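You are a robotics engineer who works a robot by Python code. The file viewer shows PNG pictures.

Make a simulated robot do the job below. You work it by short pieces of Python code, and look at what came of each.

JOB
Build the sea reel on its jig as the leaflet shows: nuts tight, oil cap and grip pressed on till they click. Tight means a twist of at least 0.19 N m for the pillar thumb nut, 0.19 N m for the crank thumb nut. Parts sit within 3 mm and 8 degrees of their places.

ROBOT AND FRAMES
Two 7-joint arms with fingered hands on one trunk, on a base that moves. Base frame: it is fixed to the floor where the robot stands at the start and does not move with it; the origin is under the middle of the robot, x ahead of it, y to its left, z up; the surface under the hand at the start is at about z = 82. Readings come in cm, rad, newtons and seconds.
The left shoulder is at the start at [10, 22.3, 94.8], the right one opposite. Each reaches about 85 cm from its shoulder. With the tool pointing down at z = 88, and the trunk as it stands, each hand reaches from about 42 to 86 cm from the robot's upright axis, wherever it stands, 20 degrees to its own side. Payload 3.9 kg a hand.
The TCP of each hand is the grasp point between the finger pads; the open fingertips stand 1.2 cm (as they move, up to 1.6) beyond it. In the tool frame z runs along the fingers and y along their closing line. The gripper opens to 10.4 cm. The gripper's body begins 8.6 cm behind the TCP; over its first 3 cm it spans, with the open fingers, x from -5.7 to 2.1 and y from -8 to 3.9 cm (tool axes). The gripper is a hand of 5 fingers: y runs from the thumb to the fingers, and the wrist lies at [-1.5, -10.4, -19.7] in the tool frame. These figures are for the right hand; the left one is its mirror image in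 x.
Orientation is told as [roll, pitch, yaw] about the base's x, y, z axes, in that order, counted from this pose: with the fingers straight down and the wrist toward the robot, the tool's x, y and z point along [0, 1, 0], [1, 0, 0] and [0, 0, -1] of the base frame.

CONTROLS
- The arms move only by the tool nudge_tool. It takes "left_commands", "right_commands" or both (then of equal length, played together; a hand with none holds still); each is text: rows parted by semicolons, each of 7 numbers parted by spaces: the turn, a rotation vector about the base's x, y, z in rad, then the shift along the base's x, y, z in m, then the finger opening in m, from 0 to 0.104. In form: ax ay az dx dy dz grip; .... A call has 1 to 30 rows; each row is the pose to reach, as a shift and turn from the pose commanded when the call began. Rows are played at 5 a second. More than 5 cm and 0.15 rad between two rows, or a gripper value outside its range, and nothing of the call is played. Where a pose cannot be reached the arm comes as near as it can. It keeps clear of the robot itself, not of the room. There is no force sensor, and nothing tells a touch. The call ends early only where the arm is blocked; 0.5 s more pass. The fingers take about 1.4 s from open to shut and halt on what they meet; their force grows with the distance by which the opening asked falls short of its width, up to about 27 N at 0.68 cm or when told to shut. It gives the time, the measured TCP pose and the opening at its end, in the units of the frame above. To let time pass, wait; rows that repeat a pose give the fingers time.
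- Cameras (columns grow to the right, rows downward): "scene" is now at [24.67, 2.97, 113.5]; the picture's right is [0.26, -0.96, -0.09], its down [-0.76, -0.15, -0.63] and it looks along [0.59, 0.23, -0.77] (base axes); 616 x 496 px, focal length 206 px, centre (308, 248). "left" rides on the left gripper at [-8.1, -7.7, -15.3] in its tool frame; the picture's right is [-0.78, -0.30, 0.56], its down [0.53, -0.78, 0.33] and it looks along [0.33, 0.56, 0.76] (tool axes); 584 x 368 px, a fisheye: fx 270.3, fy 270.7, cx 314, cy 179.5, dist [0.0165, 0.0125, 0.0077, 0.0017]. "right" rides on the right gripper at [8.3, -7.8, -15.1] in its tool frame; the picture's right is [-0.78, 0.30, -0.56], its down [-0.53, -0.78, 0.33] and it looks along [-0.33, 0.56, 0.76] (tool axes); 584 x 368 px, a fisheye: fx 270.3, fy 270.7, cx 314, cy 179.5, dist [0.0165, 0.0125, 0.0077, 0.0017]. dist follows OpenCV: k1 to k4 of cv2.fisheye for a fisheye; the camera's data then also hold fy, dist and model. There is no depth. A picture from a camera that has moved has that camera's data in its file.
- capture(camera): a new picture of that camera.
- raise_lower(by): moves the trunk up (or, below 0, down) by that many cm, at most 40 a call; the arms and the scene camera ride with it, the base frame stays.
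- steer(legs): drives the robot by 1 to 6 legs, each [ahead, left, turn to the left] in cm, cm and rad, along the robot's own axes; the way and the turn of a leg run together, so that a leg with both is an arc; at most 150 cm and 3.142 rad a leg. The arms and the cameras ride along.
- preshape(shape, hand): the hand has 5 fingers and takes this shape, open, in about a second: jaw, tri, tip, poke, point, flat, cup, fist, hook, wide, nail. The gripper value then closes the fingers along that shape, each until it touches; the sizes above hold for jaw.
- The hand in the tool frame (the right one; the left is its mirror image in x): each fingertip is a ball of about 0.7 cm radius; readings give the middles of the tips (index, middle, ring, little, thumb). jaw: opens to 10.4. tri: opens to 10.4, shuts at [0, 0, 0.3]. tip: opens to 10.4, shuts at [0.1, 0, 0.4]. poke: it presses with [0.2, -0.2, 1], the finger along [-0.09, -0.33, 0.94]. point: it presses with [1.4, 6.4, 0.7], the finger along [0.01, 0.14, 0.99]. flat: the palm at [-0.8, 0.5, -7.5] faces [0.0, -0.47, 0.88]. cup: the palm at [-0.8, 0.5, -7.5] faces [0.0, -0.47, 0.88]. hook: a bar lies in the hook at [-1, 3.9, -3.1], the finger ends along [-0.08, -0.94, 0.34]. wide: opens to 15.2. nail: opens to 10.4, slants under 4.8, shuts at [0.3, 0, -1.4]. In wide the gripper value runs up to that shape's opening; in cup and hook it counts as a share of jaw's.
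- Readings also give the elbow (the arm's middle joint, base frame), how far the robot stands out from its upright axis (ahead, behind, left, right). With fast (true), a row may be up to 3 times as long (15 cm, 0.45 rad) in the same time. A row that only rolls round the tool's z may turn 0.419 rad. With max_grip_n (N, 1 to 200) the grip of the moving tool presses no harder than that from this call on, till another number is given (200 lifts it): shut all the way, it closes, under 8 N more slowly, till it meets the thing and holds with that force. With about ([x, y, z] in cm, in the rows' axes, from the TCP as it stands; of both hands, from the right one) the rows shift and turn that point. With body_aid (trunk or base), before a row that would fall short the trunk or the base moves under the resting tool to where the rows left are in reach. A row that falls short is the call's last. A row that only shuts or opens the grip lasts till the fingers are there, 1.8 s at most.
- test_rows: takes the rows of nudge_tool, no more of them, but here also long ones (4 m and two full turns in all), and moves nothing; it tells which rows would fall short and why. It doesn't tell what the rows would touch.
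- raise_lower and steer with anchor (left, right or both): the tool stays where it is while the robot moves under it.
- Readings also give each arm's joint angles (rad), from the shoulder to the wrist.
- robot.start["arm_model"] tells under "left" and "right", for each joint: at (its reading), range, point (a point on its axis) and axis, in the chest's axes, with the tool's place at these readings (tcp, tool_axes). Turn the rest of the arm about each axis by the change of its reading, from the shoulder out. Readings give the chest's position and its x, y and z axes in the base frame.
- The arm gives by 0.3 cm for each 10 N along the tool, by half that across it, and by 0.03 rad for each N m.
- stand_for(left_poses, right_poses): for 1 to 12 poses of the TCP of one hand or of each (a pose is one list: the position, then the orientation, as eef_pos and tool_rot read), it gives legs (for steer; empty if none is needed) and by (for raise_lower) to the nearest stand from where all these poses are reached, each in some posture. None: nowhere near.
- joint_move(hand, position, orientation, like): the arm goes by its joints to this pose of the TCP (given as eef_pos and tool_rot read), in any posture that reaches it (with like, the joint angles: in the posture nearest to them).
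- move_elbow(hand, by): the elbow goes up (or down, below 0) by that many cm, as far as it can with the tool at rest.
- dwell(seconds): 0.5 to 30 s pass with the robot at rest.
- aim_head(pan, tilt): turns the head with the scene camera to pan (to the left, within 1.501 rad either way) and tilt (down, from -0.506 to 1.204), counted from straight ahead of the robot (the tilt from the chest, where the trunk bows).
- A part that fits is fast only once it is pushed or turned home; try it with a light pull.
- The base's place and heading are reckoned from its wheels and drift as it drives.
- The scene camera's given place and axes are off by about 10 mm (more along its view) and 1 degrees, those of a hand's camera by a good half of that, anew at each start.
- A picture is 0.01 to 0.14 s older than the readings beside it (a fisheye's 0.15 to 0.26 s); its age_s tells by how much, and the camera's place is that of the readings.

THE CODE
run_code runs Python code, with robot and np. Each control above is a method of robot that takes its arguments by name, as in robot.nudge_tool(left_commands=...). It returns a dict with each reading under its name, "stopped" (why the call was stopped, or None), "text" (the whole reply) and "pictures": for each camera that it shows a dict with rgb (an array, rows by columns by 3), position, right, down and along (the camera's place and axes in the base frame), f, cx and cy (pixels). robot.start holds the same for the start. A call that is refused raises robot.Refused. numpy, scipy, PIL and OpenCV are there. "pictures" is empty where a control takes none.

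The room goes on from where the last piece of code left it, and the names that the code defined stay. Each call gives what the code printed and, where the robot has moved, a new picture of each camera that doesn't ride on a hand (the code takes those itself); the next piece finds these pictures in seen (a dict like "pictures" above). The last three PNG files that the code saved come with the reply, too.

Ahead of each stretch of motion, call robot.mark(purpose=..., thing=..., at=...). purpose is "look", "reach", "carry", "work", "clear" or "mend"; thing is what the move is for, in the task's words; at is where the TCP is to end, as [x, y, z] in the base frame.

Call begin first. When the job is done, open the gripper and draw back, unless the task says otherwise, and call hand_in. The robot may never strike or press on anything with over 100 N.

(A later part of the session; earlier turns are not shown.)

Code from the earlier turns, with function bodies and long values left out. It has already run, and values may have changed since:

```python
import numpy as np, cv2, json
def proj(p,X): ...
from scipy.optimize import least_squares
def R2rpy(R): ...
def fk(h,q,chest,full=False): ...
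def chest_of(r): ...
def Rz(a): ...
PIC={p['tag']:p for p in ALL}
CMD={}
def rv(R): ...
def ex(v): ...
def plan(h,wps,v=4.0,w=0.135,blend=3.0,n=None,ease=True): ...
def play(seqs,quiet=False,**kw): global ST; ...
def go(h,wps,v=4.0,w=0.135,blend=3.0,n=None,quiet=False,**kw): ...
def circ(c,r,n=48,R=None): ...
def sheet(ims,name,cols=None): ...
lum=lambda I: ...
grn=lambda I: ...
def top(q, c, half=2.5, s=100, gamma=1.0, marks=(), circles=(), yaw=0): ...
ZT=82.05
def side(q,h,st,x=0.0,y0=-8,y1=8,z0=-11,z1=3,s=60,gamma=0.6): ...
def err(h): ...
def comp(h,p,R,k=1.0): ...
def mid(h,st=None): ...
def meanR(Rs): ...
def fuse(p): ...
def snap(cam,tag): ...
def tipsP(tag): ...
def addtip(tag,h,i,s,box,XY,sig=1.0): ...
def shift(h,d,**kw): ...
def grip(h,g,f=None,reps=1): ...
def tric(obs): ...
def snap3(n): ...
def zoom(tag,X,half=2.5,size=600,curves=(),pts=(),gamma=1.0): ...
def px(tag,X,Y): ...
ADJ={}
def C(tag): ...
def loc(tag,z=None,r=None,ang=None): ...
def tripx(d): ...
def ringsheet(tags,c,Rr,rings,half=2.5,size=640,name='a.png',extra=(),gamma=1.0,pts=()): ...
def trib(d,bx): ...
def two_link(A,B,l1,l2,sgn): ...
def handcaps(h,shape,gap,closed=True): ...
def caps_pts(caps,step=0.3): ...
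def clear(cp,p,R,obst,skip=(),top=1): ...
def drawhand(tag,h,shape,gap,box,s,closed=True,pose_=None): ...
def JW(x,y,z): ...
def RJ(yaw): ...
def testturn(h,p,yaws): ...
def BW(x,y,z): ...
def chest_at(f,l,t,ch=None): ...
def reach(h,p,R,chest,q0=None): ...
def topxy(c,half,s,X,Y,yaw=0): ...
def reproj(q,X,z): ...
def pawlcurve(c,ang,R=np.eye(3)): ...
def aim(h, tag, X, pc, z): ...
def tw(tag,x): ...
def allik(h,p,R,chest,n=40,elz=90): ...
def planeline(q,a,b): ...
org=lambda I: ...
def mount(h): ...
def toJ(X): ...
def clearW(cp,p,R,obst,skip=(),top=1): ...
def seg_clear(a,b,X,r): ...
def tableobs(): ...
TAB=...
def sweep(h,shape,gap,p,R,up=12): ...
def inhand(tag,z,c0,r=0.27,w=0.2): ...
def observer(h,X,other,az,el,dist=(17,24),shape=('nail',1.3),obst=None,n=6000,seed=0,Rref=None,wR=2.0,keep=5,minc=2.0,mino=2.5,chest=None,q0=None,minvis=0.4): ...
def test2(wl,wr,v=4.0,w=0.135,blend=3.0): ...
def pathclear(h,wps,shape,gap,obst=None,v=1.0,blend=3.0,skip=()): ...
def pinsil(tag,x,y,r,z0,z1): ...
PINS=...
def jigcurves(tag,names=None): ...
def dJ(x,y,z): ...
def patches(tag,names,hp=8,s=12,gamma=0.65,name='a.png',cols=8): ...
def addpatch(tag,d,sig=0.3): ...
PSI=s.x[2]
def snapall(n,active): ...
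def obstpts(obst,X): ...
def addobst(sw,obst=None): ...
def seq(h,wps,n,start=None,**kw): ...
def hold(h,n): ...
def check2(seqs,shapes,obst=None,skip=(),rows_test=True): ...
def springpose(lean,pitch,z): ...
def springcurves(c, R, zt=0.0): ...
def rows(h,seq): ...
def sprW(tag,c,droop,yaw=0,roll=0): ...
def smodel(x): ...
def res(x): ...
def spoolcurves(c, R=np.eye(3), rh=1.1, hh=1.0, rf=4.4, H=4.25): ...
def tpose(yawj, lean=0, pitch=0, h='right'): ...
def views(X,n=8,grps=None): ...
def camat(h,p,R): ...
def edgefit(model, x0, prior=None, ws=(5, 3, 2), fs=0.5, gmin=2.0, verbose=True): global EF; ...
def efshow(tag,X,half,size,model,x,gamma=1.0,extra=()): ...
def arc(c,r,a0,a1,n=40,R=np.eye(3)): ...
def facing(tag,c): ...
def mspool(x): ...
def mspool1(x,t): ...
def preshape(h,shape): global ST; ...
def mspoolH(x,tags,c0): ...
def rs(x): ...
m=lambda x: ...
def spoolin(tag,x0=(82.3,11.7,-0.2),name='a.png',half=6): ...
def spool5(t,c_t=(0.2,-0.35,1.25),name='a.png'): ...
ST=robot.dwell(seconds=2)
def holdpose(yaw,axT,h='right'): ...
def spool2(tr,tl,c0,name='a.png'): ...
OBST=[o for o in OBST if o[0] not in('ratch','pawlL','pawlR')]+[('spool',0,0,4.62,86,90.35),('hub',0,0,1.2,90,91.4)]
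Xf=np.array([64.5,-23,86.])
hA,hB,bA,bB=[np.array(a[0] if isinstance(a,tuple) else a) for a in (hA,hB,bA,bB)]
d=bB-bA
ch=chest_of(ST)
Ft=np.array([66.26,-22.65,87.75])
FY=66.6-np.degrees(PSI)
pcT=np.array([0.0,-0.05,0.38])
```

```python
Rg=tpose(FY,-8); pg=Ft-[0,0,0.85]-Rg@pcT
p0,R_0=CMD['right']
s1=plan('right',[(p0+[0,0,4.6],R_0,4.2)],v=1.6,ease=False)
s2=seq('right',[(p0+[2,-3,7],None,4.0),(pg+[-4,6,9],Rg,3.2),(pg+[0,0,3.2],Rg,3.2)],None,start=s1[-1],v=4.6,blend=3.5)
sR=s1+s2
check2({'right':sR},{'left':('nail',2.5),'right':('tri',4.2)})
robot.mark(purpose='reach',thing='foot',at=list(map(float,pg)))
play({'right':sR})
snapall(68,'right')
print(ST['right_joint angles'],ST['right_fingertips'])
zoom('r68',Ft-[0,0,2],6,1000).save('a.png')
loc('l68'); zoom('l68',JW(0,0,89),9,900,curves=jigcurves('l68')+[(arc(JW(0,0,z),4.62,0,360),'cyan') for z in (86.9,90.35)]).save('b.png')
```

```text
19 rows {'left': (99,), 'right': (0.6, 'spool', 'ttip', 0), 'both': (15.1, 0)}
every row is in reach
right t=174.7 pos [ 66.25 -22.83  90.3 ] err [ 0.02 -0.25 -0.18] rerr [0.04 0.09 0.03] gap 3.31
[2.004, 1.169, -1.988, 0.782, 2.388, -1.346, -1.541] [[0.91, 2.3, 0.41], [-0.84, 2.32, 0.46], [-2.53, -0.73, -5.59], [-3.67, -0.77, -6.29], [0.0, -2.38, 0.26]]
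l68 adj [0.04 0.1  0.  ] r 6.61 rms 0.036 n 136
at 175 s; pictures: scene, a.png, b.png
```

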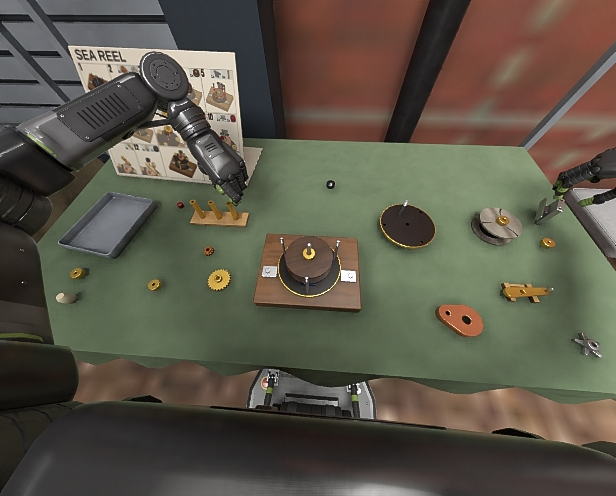

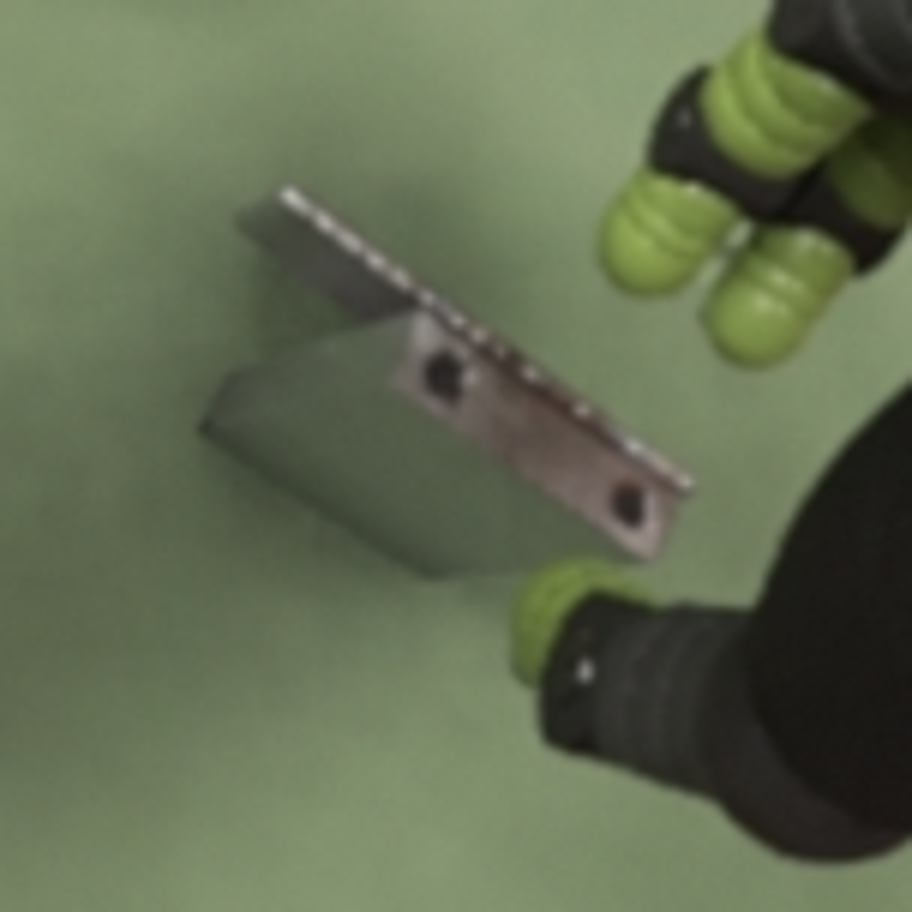

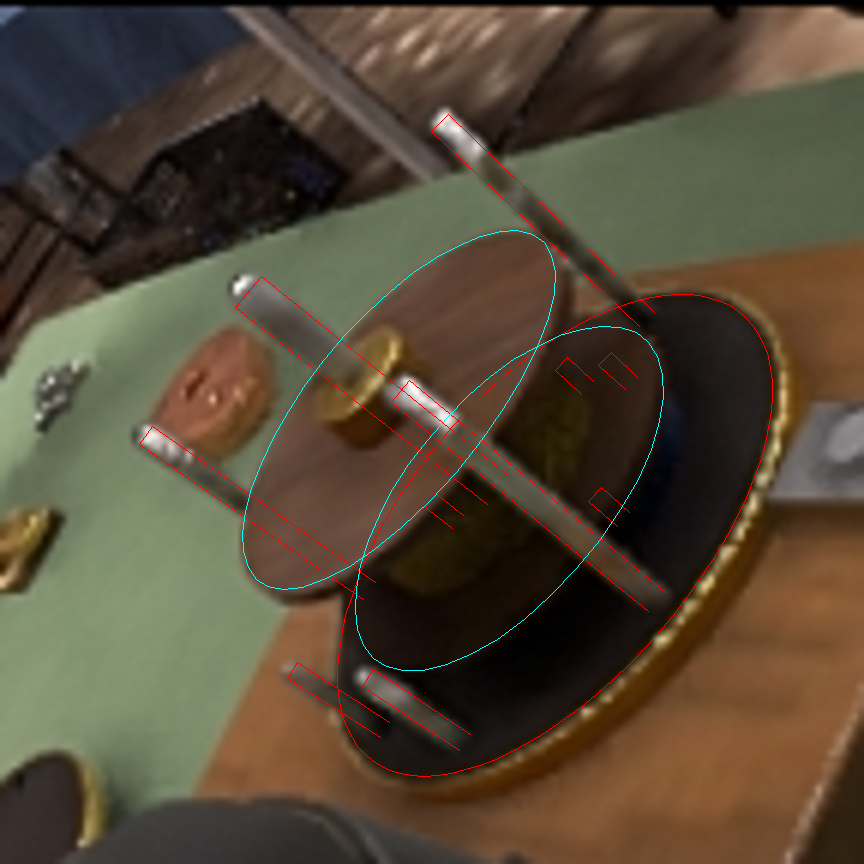

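```python
def footpts(d):
    t,L,H,bx,bL,bz,bh=d
    return dict(hA=(0,1.6,0),hB=(0,-1.6,0),iA=(-t,L,0),iB=(-t,-L,0),oA=(t,L,0),oB=(t,-L,0),iAb=(-t,L,-H),iBb=(-t,-L,-H),oAb=(t,L,-H),oBb=(t,-L,-H),bA=(bx,bL,-bz),bB=(bx,-bL,-bz),bAb=(bx,bL,-bz-bh),bBb=(bx,-bL,-bz-bh))
pk=dict(hA=(443,375),hB=(629,504),iA=(390,380),iB=(652,563),oA=(420,313),iAb=(200,430),iBb=(432,582),oAb=(228,377),bA=(285,190),bB=(692,490),bAb=(235,217))
pk={k:np.array(px('r68',*v)) for k,v in pk.items()}
def rs(x):
    M=footpts(x[4:11]); c=np.r_[x[:2],ZT+x[6]+x[3]]; R=Rz(x[2])
    return np.r_[np.concatenate([proj(C('r68'),c+R@np.array(M[k]))[0]-v for k,v in pk.items()]),x[3]/0.2,(x[7]-2.0)/0.3,(x[9]-2.1)/0.3]
s=least_squares(rs,[66.26,-22.65,np.radians(66.6),0,.55,2.2,5.75,2.0,3.65,2.1,1.6]); x=s.x; print(x,np.degrees(x[2]),np.round(s.fun,1))
FD=x[4:11].copy(); Ft=np.r_[x[:2],ZT+x[6]+x[3]]; FA=x[2]
def footcurves(c,R,d=None):
    M={k:c+R@np.array(v) for k,v in footpts(FD if d is None else d).items()}
    L=[['iA','iB','oB','oA','iA','iAb','iBb','oBb','oAb','iAb'],['iB','iBb'],['oB','oBb'],['oA','oAb'],['bA','bB','bBb','bAb','bA']]
    return [(np.vstack([np.linspace(M[a],M[b],6) for a,b in zip(l[:-1],l[1:])]),'cyan') for l in L]+[(circ(M[k],0.28,16,R),'cyan') for k in('hA','hB')]
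sheet([zoom('r68',Ft-[0,0,2],6,900,curves=footcurves(Ft,Rz(FA))),zoom('s68',Ft-[0,0,2],6,700,curves=footcurves(Ft,Rz(FA)))],'a.png')
```

```text
[ 66.22 -22.64   1.14   0.02   0.49   2.29   5.68   1.81   3.96   2.12   1.65] 65.23666282415353 [ 0.6  0.5 -0.1  0.3 -0.4  0.2  0.1  0.   0.   0.3 -0.1 -0.3 -0.4 -0.6  0.1 -0.6  0.1  0.1 -0.1 -0.1 -0.1 -0.2  0.1 -0.6  0.1]
at 175 s; pictures: a.png
```

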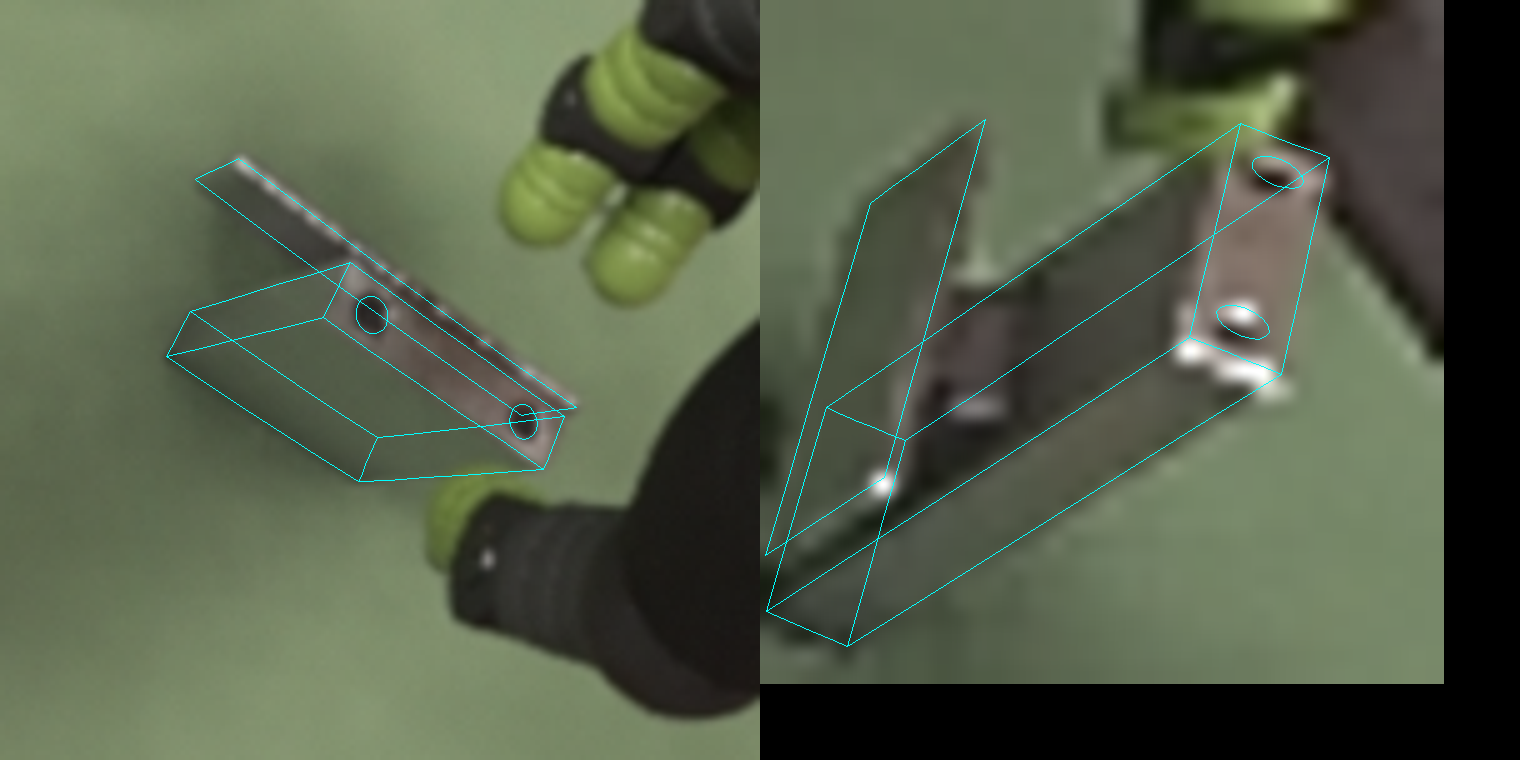

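```python
Rg=tpose(np.degrees(FA-PSI),-8)
pm,Rm=PIC['r68']['tool']; pcT=np.array([0.05,-0.02,0.38])
tgt=CMD['right'][0]+(Ft-[0,0,0.85]-Rg@pcT-pm)
print(tgt,pg)
go('right',[(np.r_[tgt[:2],89.3],Rg,2.8),(tgt,Rg,2.4)],v=1.1,blend=0.4)
snap('right','r69')
def mfoot(x,t,c0,R_0,which=None):
    c=c0+x[:3]; R=ex(x[3:6])@R_0; M={k:c+R@np.array(v) for k,v in footpts(FD).items()}
    ln=lambda a,b,s0=0.08,s1=0.92,n=16:np.linspace(M[a]+s0*(M[b]-M[a]),M[a]+s1*(M[b]-M[a]),n)
    return M,ln,R
def footfit(t,c0,R_0,name='a.png',sig=(0.3,0.3,0.3,0.1,0.1,0.1),ws=(5,3,2)):
    def m(x):
        M,ln,R=mfoot(x,t,c0,R_0)
        return [(t,circ(M['hA'],0.28,16,R),lum,1),(t,circ(M['hB'],0.28,16,R),lum,1),(t,ln('iA','iB'),None,0),(t,ln('iAb','iBb'),None,0),(t,ln('oA','oAb',0.35),None,0),(t,ln('iAb','oAb',n=6),None,0),(t,ln('iBb','iB',0.05,0.3,6),None,0)]
    x=edgefit(m,np.zeros(6),prior=lambda x:x/np.array(sig),ws=ws,gmin=1.5)
    c=c0+x[:3]; R=ex(x[3:6])@R_0; pm,Rm=PIC[t]['tool']
    print('top in tool',Rm.T@(c-pm-ADJ.get(t,0)),'rot',np.degrees(x[3:6]))
    if name: efshow(t,c-[0,0,2],5,900,m,x,extra=[(k,'yellow') for k,_ in footcurves(c,R)]).save(name)
    return c,R
footfit('r68',Ft,Rz(FA),None,sig=(.3,.3,.1,.003,.003,.05))
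c,R=footfit('r69',Ft,Rz(FA),sig=(.3,.3,.1,.003,.003,.05)); print(ST['right_fingertips'])
```

```text
[ 66.25 -22.5   87.52] [ 66.23 -22.58  87.28]
right t=176.8 pos [ 66.33 -22.48  87.51] err [ 0.08  0.02 -0.01] rerr [0.01 0.16 0.25] gap 2.37
fit [-0.14 -0.01  0.17 -0.01  0.   -0.  ] mad 0.35 n [17, 17, 11, 16, 15, 6, 6]
top in tool [ 0.46 -0.    2.28] rot [-0.36  0.08 -0.1 ]
fit [-0.09  0.11  0.07 -0.    0.   -0.02] mad 0.56 n [17, 17, 14, 16, 14, 6, 4]
top in tool [ 0.05 -0.16 -0.41] rot [-0.04  0.02 -1.2 ]
[[0.79, 1.94, 0.44], [-0.85, 1.88, 0.41], [-2.48, -0.73, -5.52], [-3.64, -0.83, -6.21], [0.04, -1.99, 0.35]]
at 177 s; pictures: scene, a.png
```

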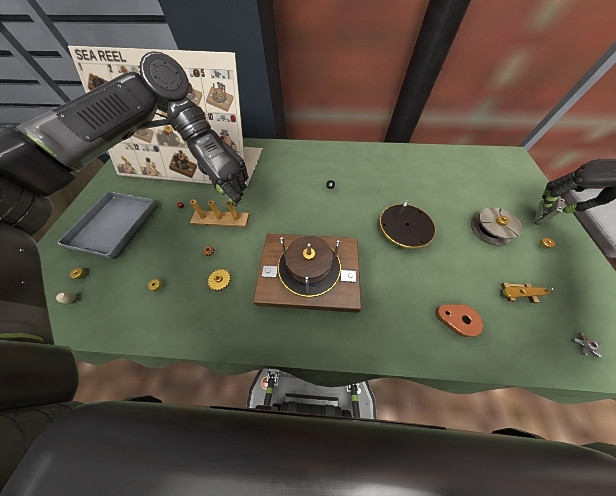

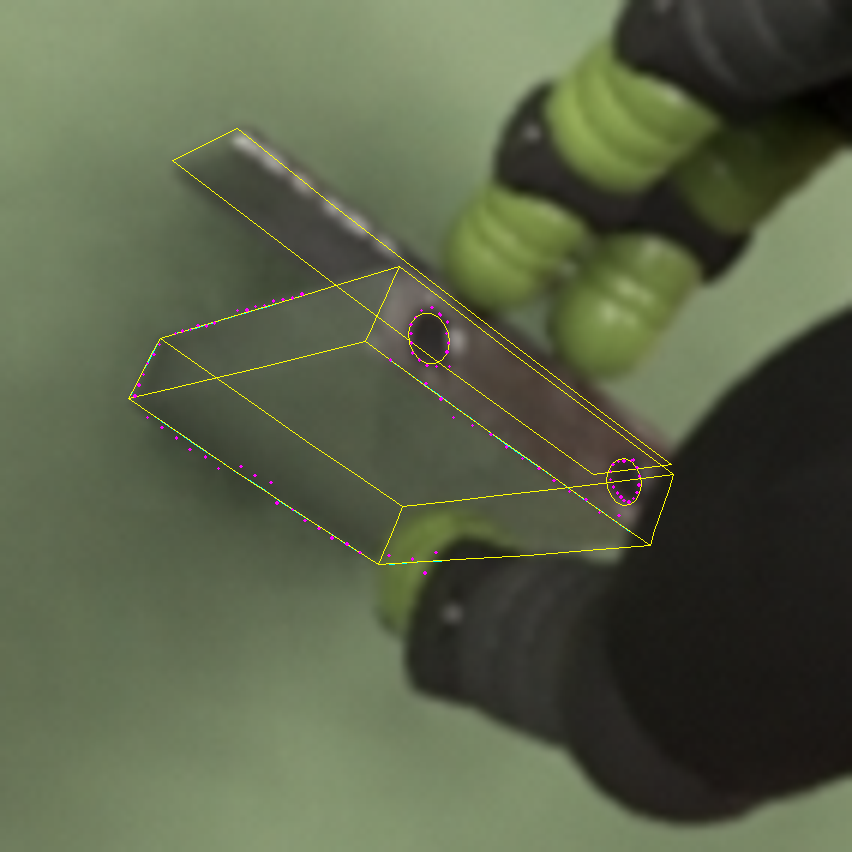

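```python
Ft,FR=c,Rz(FA)
grip('right',0,12,reps=3)
print(ST['right_fingertips'])
snap('right','r70')
c,R=footfit('r70',Ft,FR,sig=(.3,.3,.1,.05,.05,.05))
```

```text
right t=178.6 pos [ 66.33 -22.47  87.46] err [ 0.08  0.03 -0.06] rerr [0.01 0.16 0.25] gap 0.58
tips [0.85, 0.88, 0.38] [0.05, -1.2, 0.32]
[[0.85, 0.88, 0.38], [-0.91, 0.94, 0.39], [-2.51, -0.66, -6.3], [-3.62, -0.79, -6.78], [0.05, -1.2, 0.32]]
fit [-0.08 -0.1  -0.01 -0.01  0.01 -0.03] mad 0.46 n [16, 3, 10, 16, 15, 6, 5]
top in tool [ 0.08 -0.29 -0.46] rot [-0.85  0.64 -1.76]
at 179 s; pictures: scene, a.png
```

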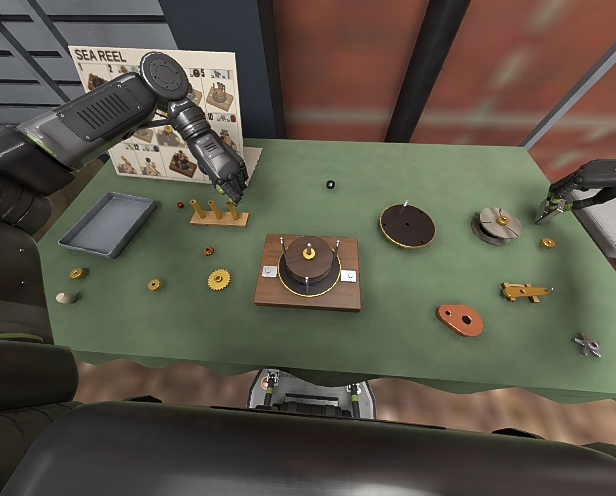

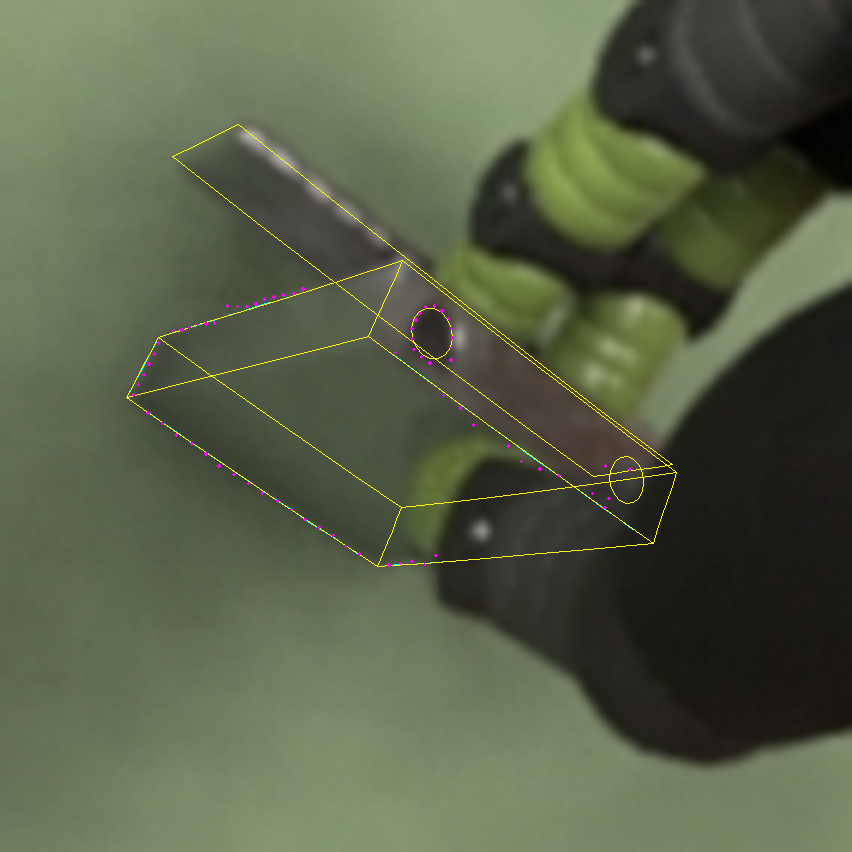

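```python
robot.mark(purpose='carry',thing='foot',at=list(map(float,JW(5.58,0,91.5))))
shift('right',[0,0,2.0],v=0.6)
print(ST['right_fingertips'])
snap('right','r71')
pm,Rm=PIC['r70']['tool']; FinT=(np.array([0.06,-0.18,-0.42]),Rm.T@FR)
c0=tw('r71',FinT[0]); R_0=PIC['r71']['tool'][1]@FinT[1]
c,R=footfit('r71',c0,R_0,sig=(.3,.3,.15,.1,.1,.05),ws=(7,4,2))
sheet([zoom('r70',tw('r70',FinT[0])-[0,0,2],5,850),zoom('r71',c0-[0,0,2],5,850)],'b.png')
```

```text
right t=179.9 pos [ 66.27 -22.45  89.38] err [ 0.02  0.05 -0.14] rerr [-0.01  0.11  0.31] gap 0.56
[[0.85, 0.88, 0.38], [-0.79, 0.95, 0.42], [-2.47, -0.43, -6.5], [-3.74, -0.6, -7.11], [0.05, -1.2, 0.32]]
fit [-0.04 -0.05  0.02 -0.02  0.03 -0.01] mad 0.39 n [16, 9, 6, 14, 16, 6, 5]
top in tool [ 0.07 -0.24 -0.44] rot [-1.09  1.55 -0.65]
at 180 s; pictures: scene, a.png, b.png
```

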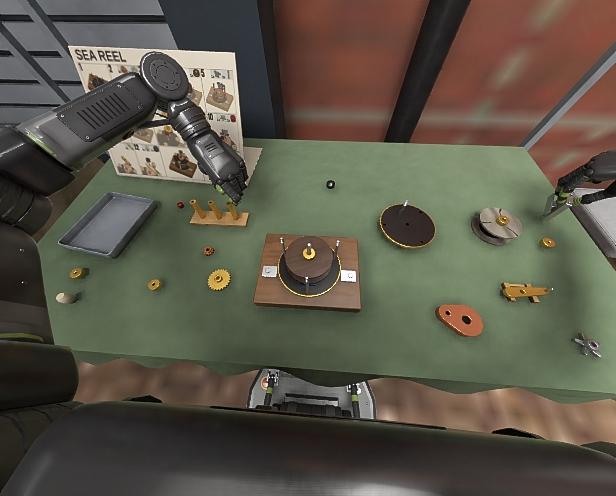

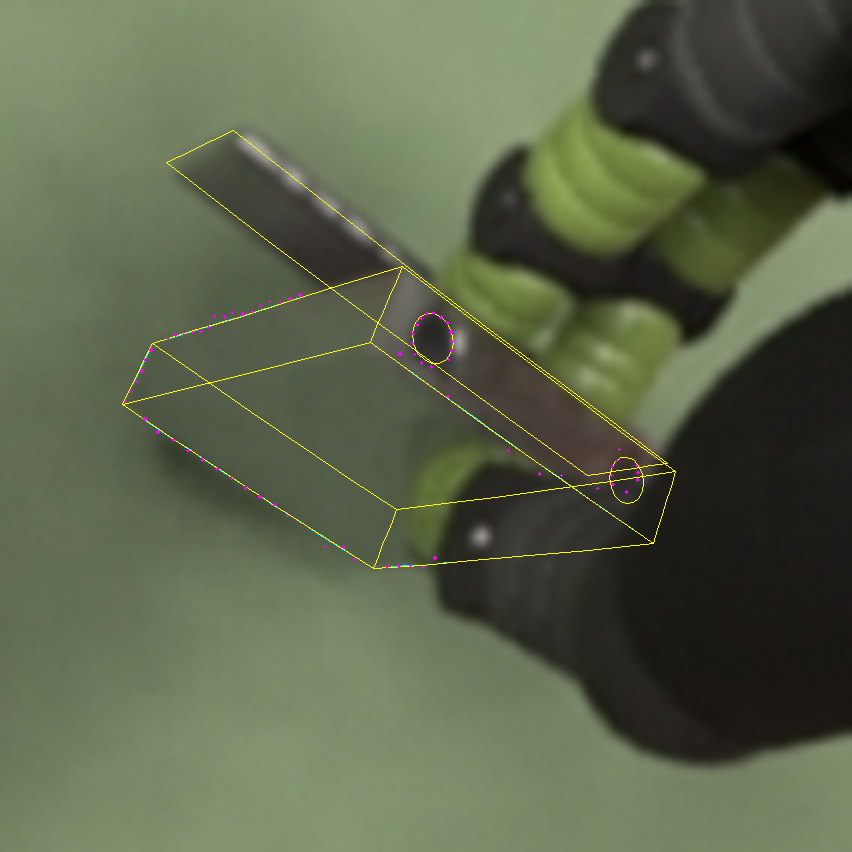

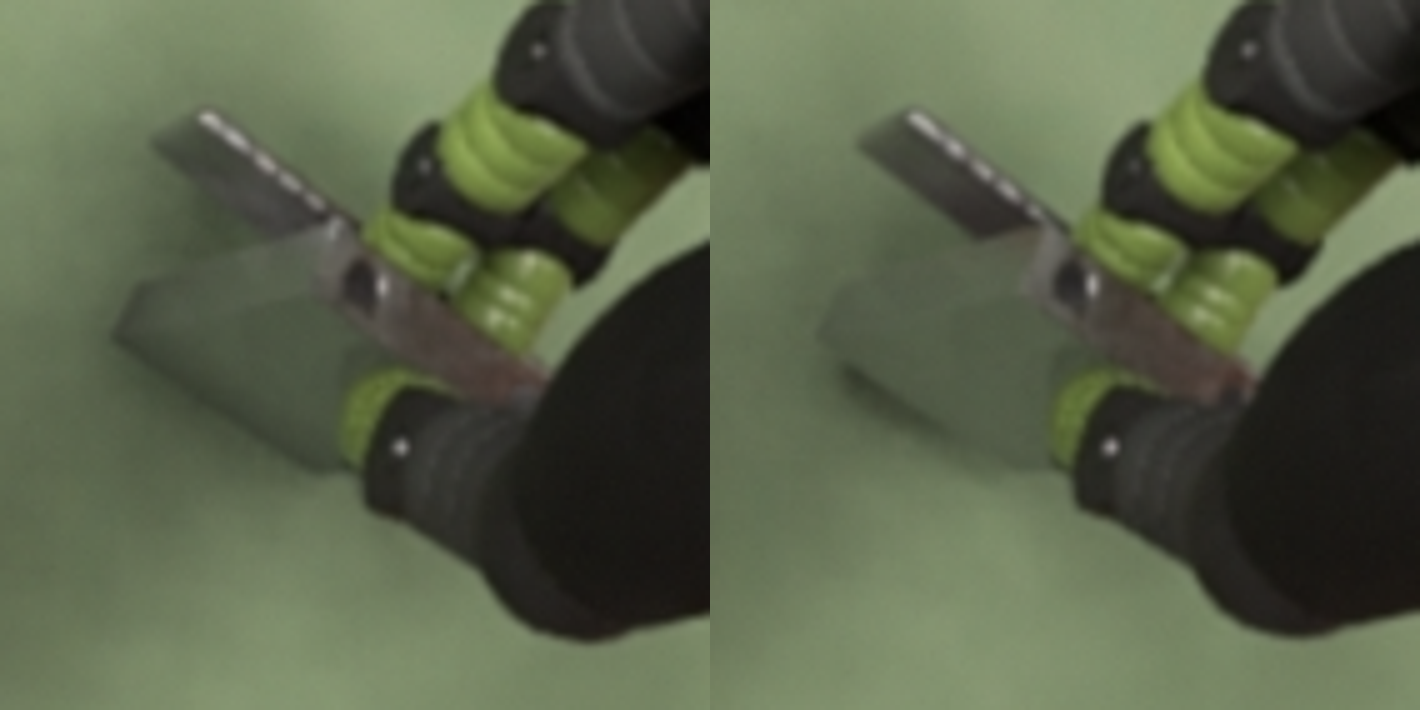

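```python
def footsweep(sq,inT):
    P=np.array([[x_,y_,z_] for x_ in(-.5,.5) for y_ in np.linspace(-2.3,2.3,6) for z_ in np.linspace(-5.7,0,7)]+[[2.0,y_,z_] for y_ in np.linspace(-4,4,9) for z_ in(-3.8,-2.1)])
    cp=(inT[0]+P@inT[1].T,np.full(len(P),0.05),['part']*len(P)); prev=CMD['right']; out=[]
    for p,R,g in sq:
        out.append(min(clearW(cp,prev[0]+a*(p-prev[0]),R,OBST+tableobs(),skip=('foot',))[0] for a in(.33,.67,1))); prev=(p,R)
    return out
Rj=Rz(PSI)@FinT[1].T; pj=JW(5.58,0,90.9+5.68)-Rj@FinT[0]; print(R2rpy(Rj),pj)
p0,R_0=CMD['right']
sR=plan('right',[(p0+[-1,2.5,5.5],None),(JW(11,-9,97.5),ex(0.85*rv(Rj@R_0.T))@R_0),(pj+dJ(1.5,-1.0,0.5) if False else pj+Rz(PSI)@np.array([1.5,-1,0.5]),Rj),(pj,Rj)],v=3.6,w=0.09,blend=3)
print(footsweep(sR,FinT))
check2({'right':sR},{'left':('nail',2.5),'right':('tri',1.0)},skip=('foot',))
play({'right':sR})
print(ST['right_fingertips'],ST['right_joint angles'])
snapall(72,'right'); loc('l72'); loc('r72')
def heldfoot(t): return tw(t,FinT[0]),PIC[t]['tool'][1]@FinT[1]
c,R=heldfoot('r72'); print(toJ(c),toJ(c-5.68*R[:,2]))
sheet([zoom(t,JW(5,0,91.5),7,900,curves=footcurves(c,R)+jigcurves(t,('fL','fR','sp','stL','stR'))) for t in('r72','l72')],'a.png'); print(list(PINS))
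```

```text
[-0.14  0.    0.17] [42.97 34.32 96.17]
[(2.79, 'table', 'part'), (4.32, 'spool2', 'part'), (3.53, 'spool2', 'part'), (3.41, 'spool2', 'part'), (3.59, 'spool2', 'part'), (3.76, 'spool2', 'part'), (3.94, 'spool2', 'part'), (4.12, 'spool2', 'part'), (2.4, 'plate', 'part'), (2.46, 'plate', 'part'), (2.64, 'plate', 'part'), (2.81, 'plate', 'part'), (2.99, 'plate', 'part'), (3.16, 'plate', 'part'), (3.34, 'plate', 'part'), (4.81, 'plate', 'part'), (5.04, 'fR', 'part'), (3.11, 'spool', 'part'), (1.71, 'spool', 'part'), (0.67, 'spool', 'part')]
20 rows {'left': (99,), 'right': (3.39, 'spindle', 'ttip', 19), 'both': (14.3, 19)}
every row is in reach
right t=185.1 pos [43.12 34.33 96.09] err [ 0.15  0.01 -0.08] rerr [-0.28  0.14  0.3 ] gap 0.51
[[1.01, 0.8, 0.33], [-0.79, 0.95, 0.42], [-2.47, -0.43, -6.5], [-3.74, -0.6, -7.11], [0.12, -1.16, 0.32]] [2.447, 0.12, -1.868, 2.056, 1.545, -1.379, 1.829]
l72 adj [0.02 0.05 0.  ] r 6.59 rms 0.043 n 136
r72 adj [-0.04  0.13  0.  ] r 6.57 rms 0.012 n 117
[[ 5.64  0.11 96.49]] [[ 5.63  0.08 90.81]]
['sp', 'stL', 'stR', 'stF', 'fL', 'fR', 'pwL', 'pwR', 'sgL', 'sgR']
at 185 s; pictures: scene, a.png
```

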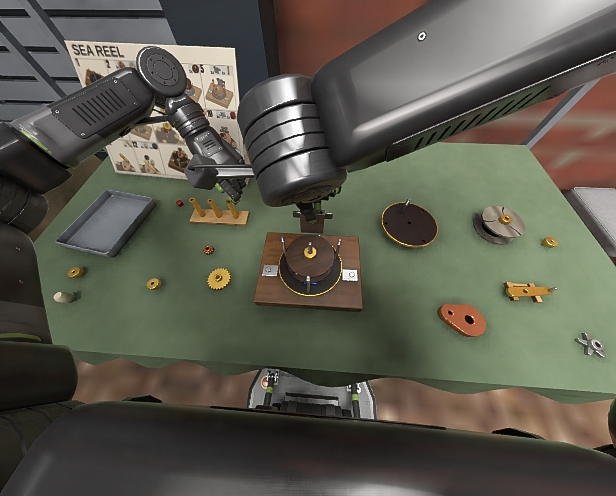

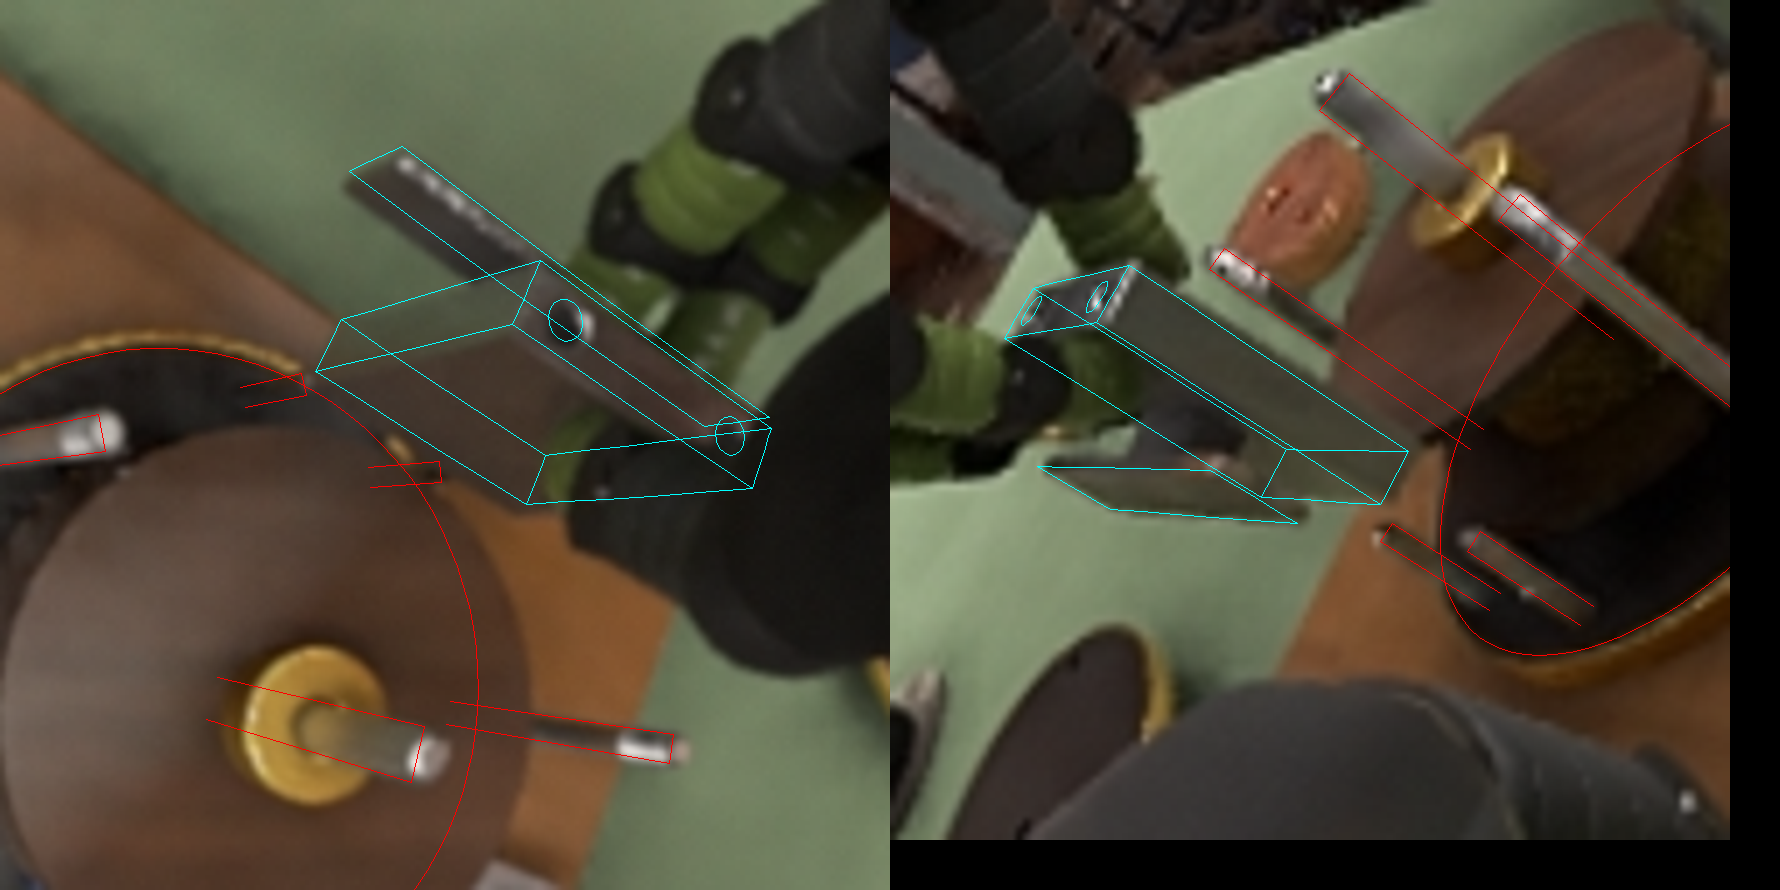

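```python
def footfit2(tr,tl,c0,R_0,name='a.png',ws=(4,3,2),half=5):
    def m(x):
        M,ln,R=mfoot(x,tr,c0,R_0); t=tr
        out=[(t,circ(M['hA'],0.28,16,R),lum,1),(t,ln('iA','iB',.05,.5,12),None,0),(t,ln('iAb','iBb'),None,0),(t,ln('oA','oAb',0.35),None,0),(t,ln('iAb','oAb',n=6),None,0),(t,ln('iBb','iB',0.03,0.15,4),None,0),(t,ln('bAb','bBb',0.03,0.3,8),None,0)]
        t=tl
        out+=[(t,ln('iA','iAb',.15,.95,24),None,0),(t,ln('iAb','oAb',n=6),None,0),(t,ln('oAb','oBb',.05,.6,10),None,0),(t,ln('oA','oAb',.1,.9,12),None,0),(t,ln('oA','oB',.1,.9,8),None,0)]
        return out
    x=edgefit(m,np.zeros(6),prior=lambda x:x/np.array((.3,.3,.15,.05,.05,.03)),ws=ws,gmin=1.5)
    c=c0+x[:3]; R=ex(x[3:6])@R_0; pm,Rm=PIC[tr]['tool']
    print('top in tool',Rm.T@(c-pm-ADJ.get(tr,0)),'rot in jig',np.degrees(rv(Rz(-PSI)@R)),'top',toJ(c),'mouths',toJ(np.array([c+R@[0,s_*1.6,-5.68] for s_ in(1,-1)])))
    sheet([efshow(t,c-[0,0,4],half,900,m,x,extra=jigcurves(t,('fL','fR')),gamma=.8) for t in(tr,tl)],name)
    return c,R
c,R=footfit2('r72','l72',*heldfoot('r72'))
sheet([zoom(t,c-[0,0,4],5,900,gamma=.8) for t in('r72','l72')],'b.png')
```

```text
fit [-0.09  0.03 -0.22 -0.01  0.02 -0.01] mad 0.40 n [14, 12, 13, 14, 5, 4, 8, 16, 6, 10, 9, 5]
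top in tool [ 0.13 -0.26 -0.21] rot in jig [-0.6   1.53  0.01] top [[ 5.56  0.14 96.27]] mouths [[ 5.4   1.68 90.58]
 [ 5.41 -1.52 90.61]]
at 185 s; pictures: a.png, b.png
```

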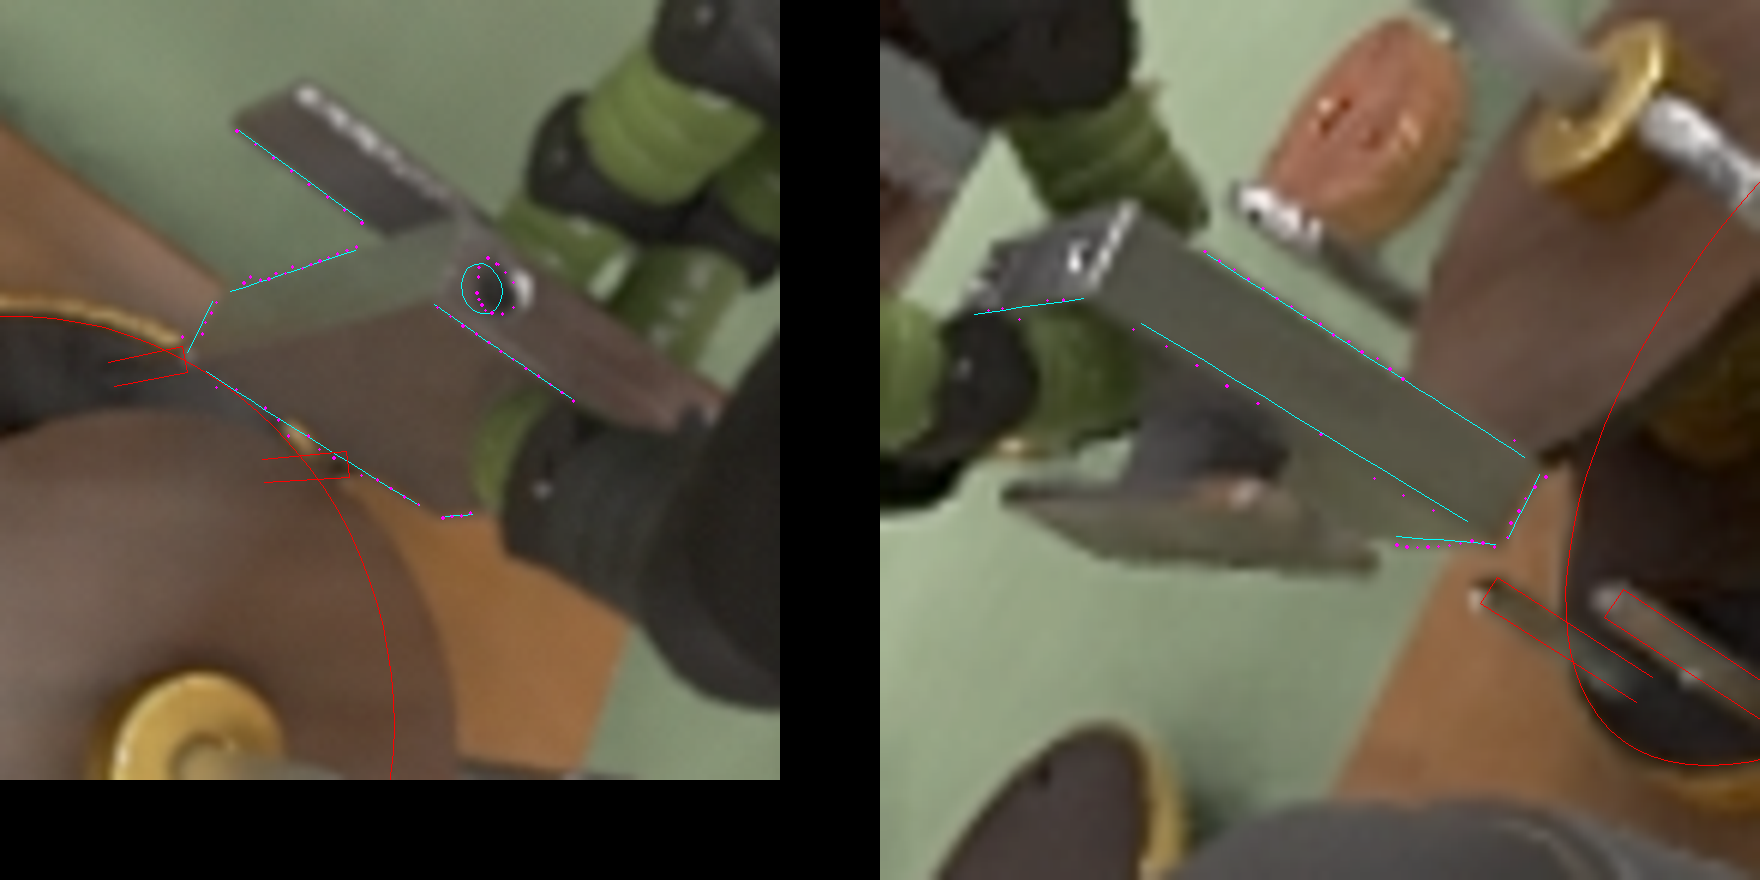

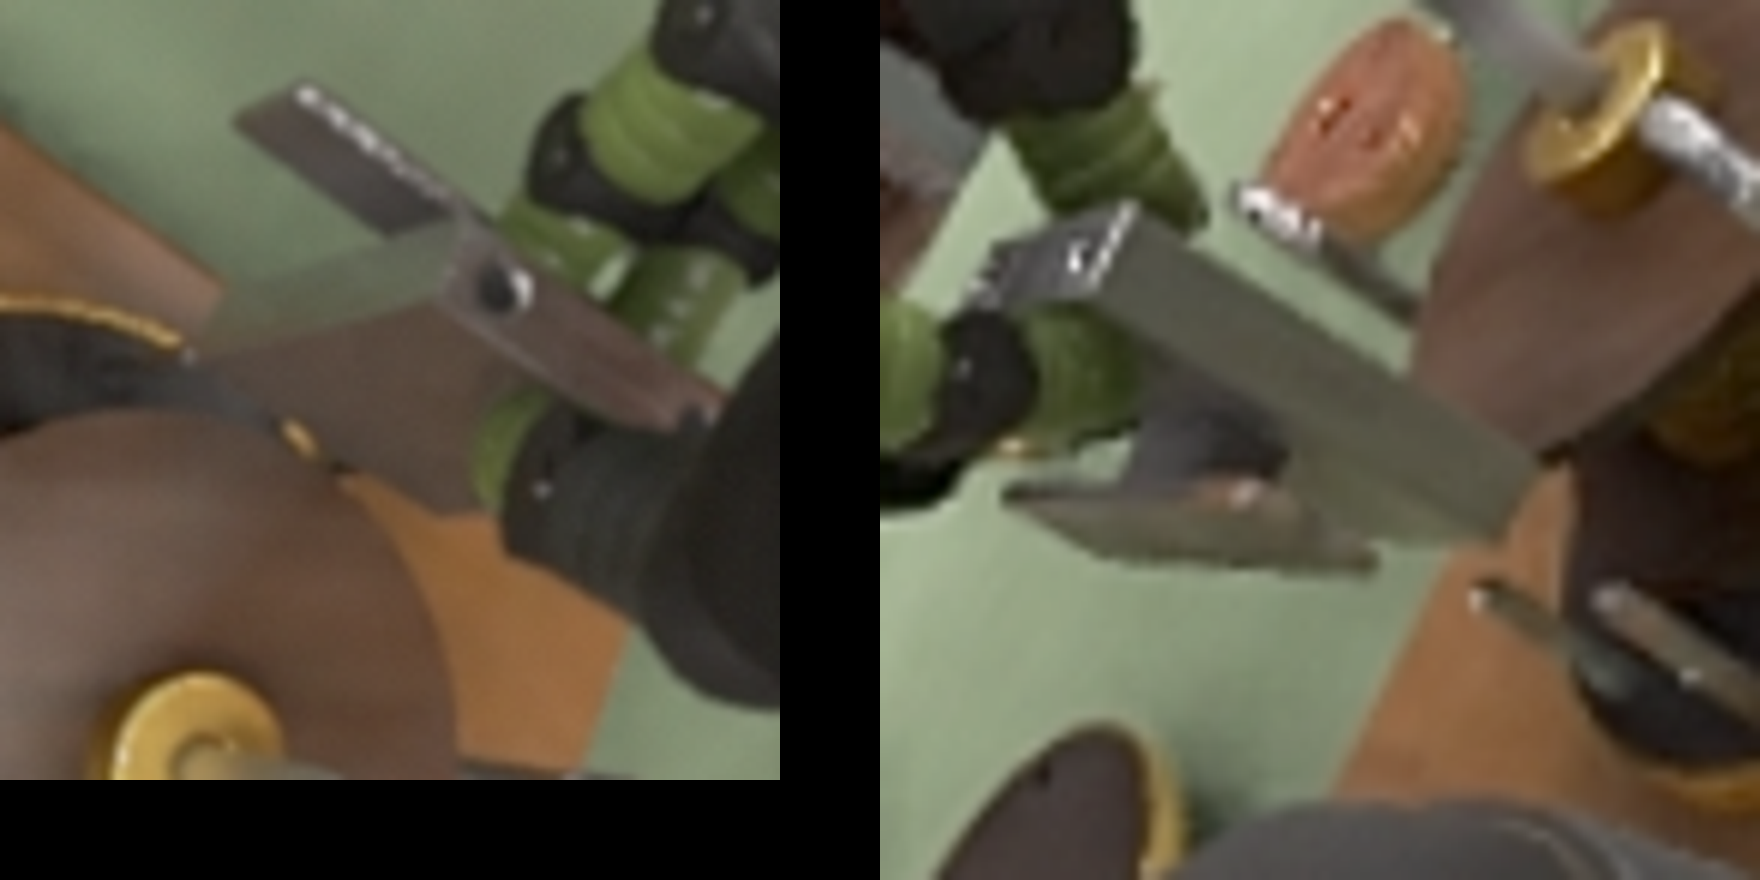

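```python
def correct(h,tag,Xnow,Xgoal,dR=np.eye(3)):
    # command that takes the held point Xnow to Xgoal and turns the part by dR
    p0,R_0=PIC[tag]['cmd'][h]; pm=PIC[tag]['tool'][0]+ADJ.get(tag,0)
    return p0+(Xgoal-Xnow)+(dR-np.eye(3))@(pm-Xnow),dR@R_0
mouthF=c-5.68*R[:,2]; dR=ex(0.85*rv(Rz(PSI)@R.T))
p1,R1=correct('right','r72',mouthF,JW(5.58,0,89.15),dR)
pm,Rm=PIC['r72']['tool']; FinT=(Rm.T@(c-pm-ADJ['r72']),Rm.T@R)
go('right',[(p1+[0,0,1.0],R1),(p1,R1)],v=0.45,blend=0.2)
snapall(73,'right'); loc('l73'); loc('r73')
c,R=footfit2('r73','l73',*heldfoot('r73'))
sheet([zoom(t,JW(5.58,0,89),3,900,gamma=.8,curves=footcurves(c,R)[:1]+[(circ(c+R@[0,s_*1.6,-5.68],0.28,16,R),'yellow') for s_ in(1,-1)]+jigcurves(t,('fL','fR'))) for t in('r73','l73')],'b.png')
```

```text
right t=186.6 pos [42.87 34.27 94.71] err [-0.17  0.07 -0.02] rerr [-0.18  0.26  0.09] gap 0.51
l73 adj [0.05 0.06 0.  ] r 6.60 rms 0.036 n 125
r73 adj [0.11 0.05 0.  ] r 6.59 rms 0.010 n 98
fit [ 0.05 -0.1  -0.05  0.01  0.   -0.01] mad 0.66 n [17, 12, 14, 16, 6, 4, 8, 15, 5, 9, 10, 8]
top in tool [ 0.03 -0.23 -0.15] rot in jig [ 0.94  0.31 -0.66] top [[ 5.59 -0.12 94.77]] mouths [[ 5.58  1.57 89.12]
 [ 5.55 -1.63 89.07]]
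at 187 s; pictures: scene, a.png, b.png
```

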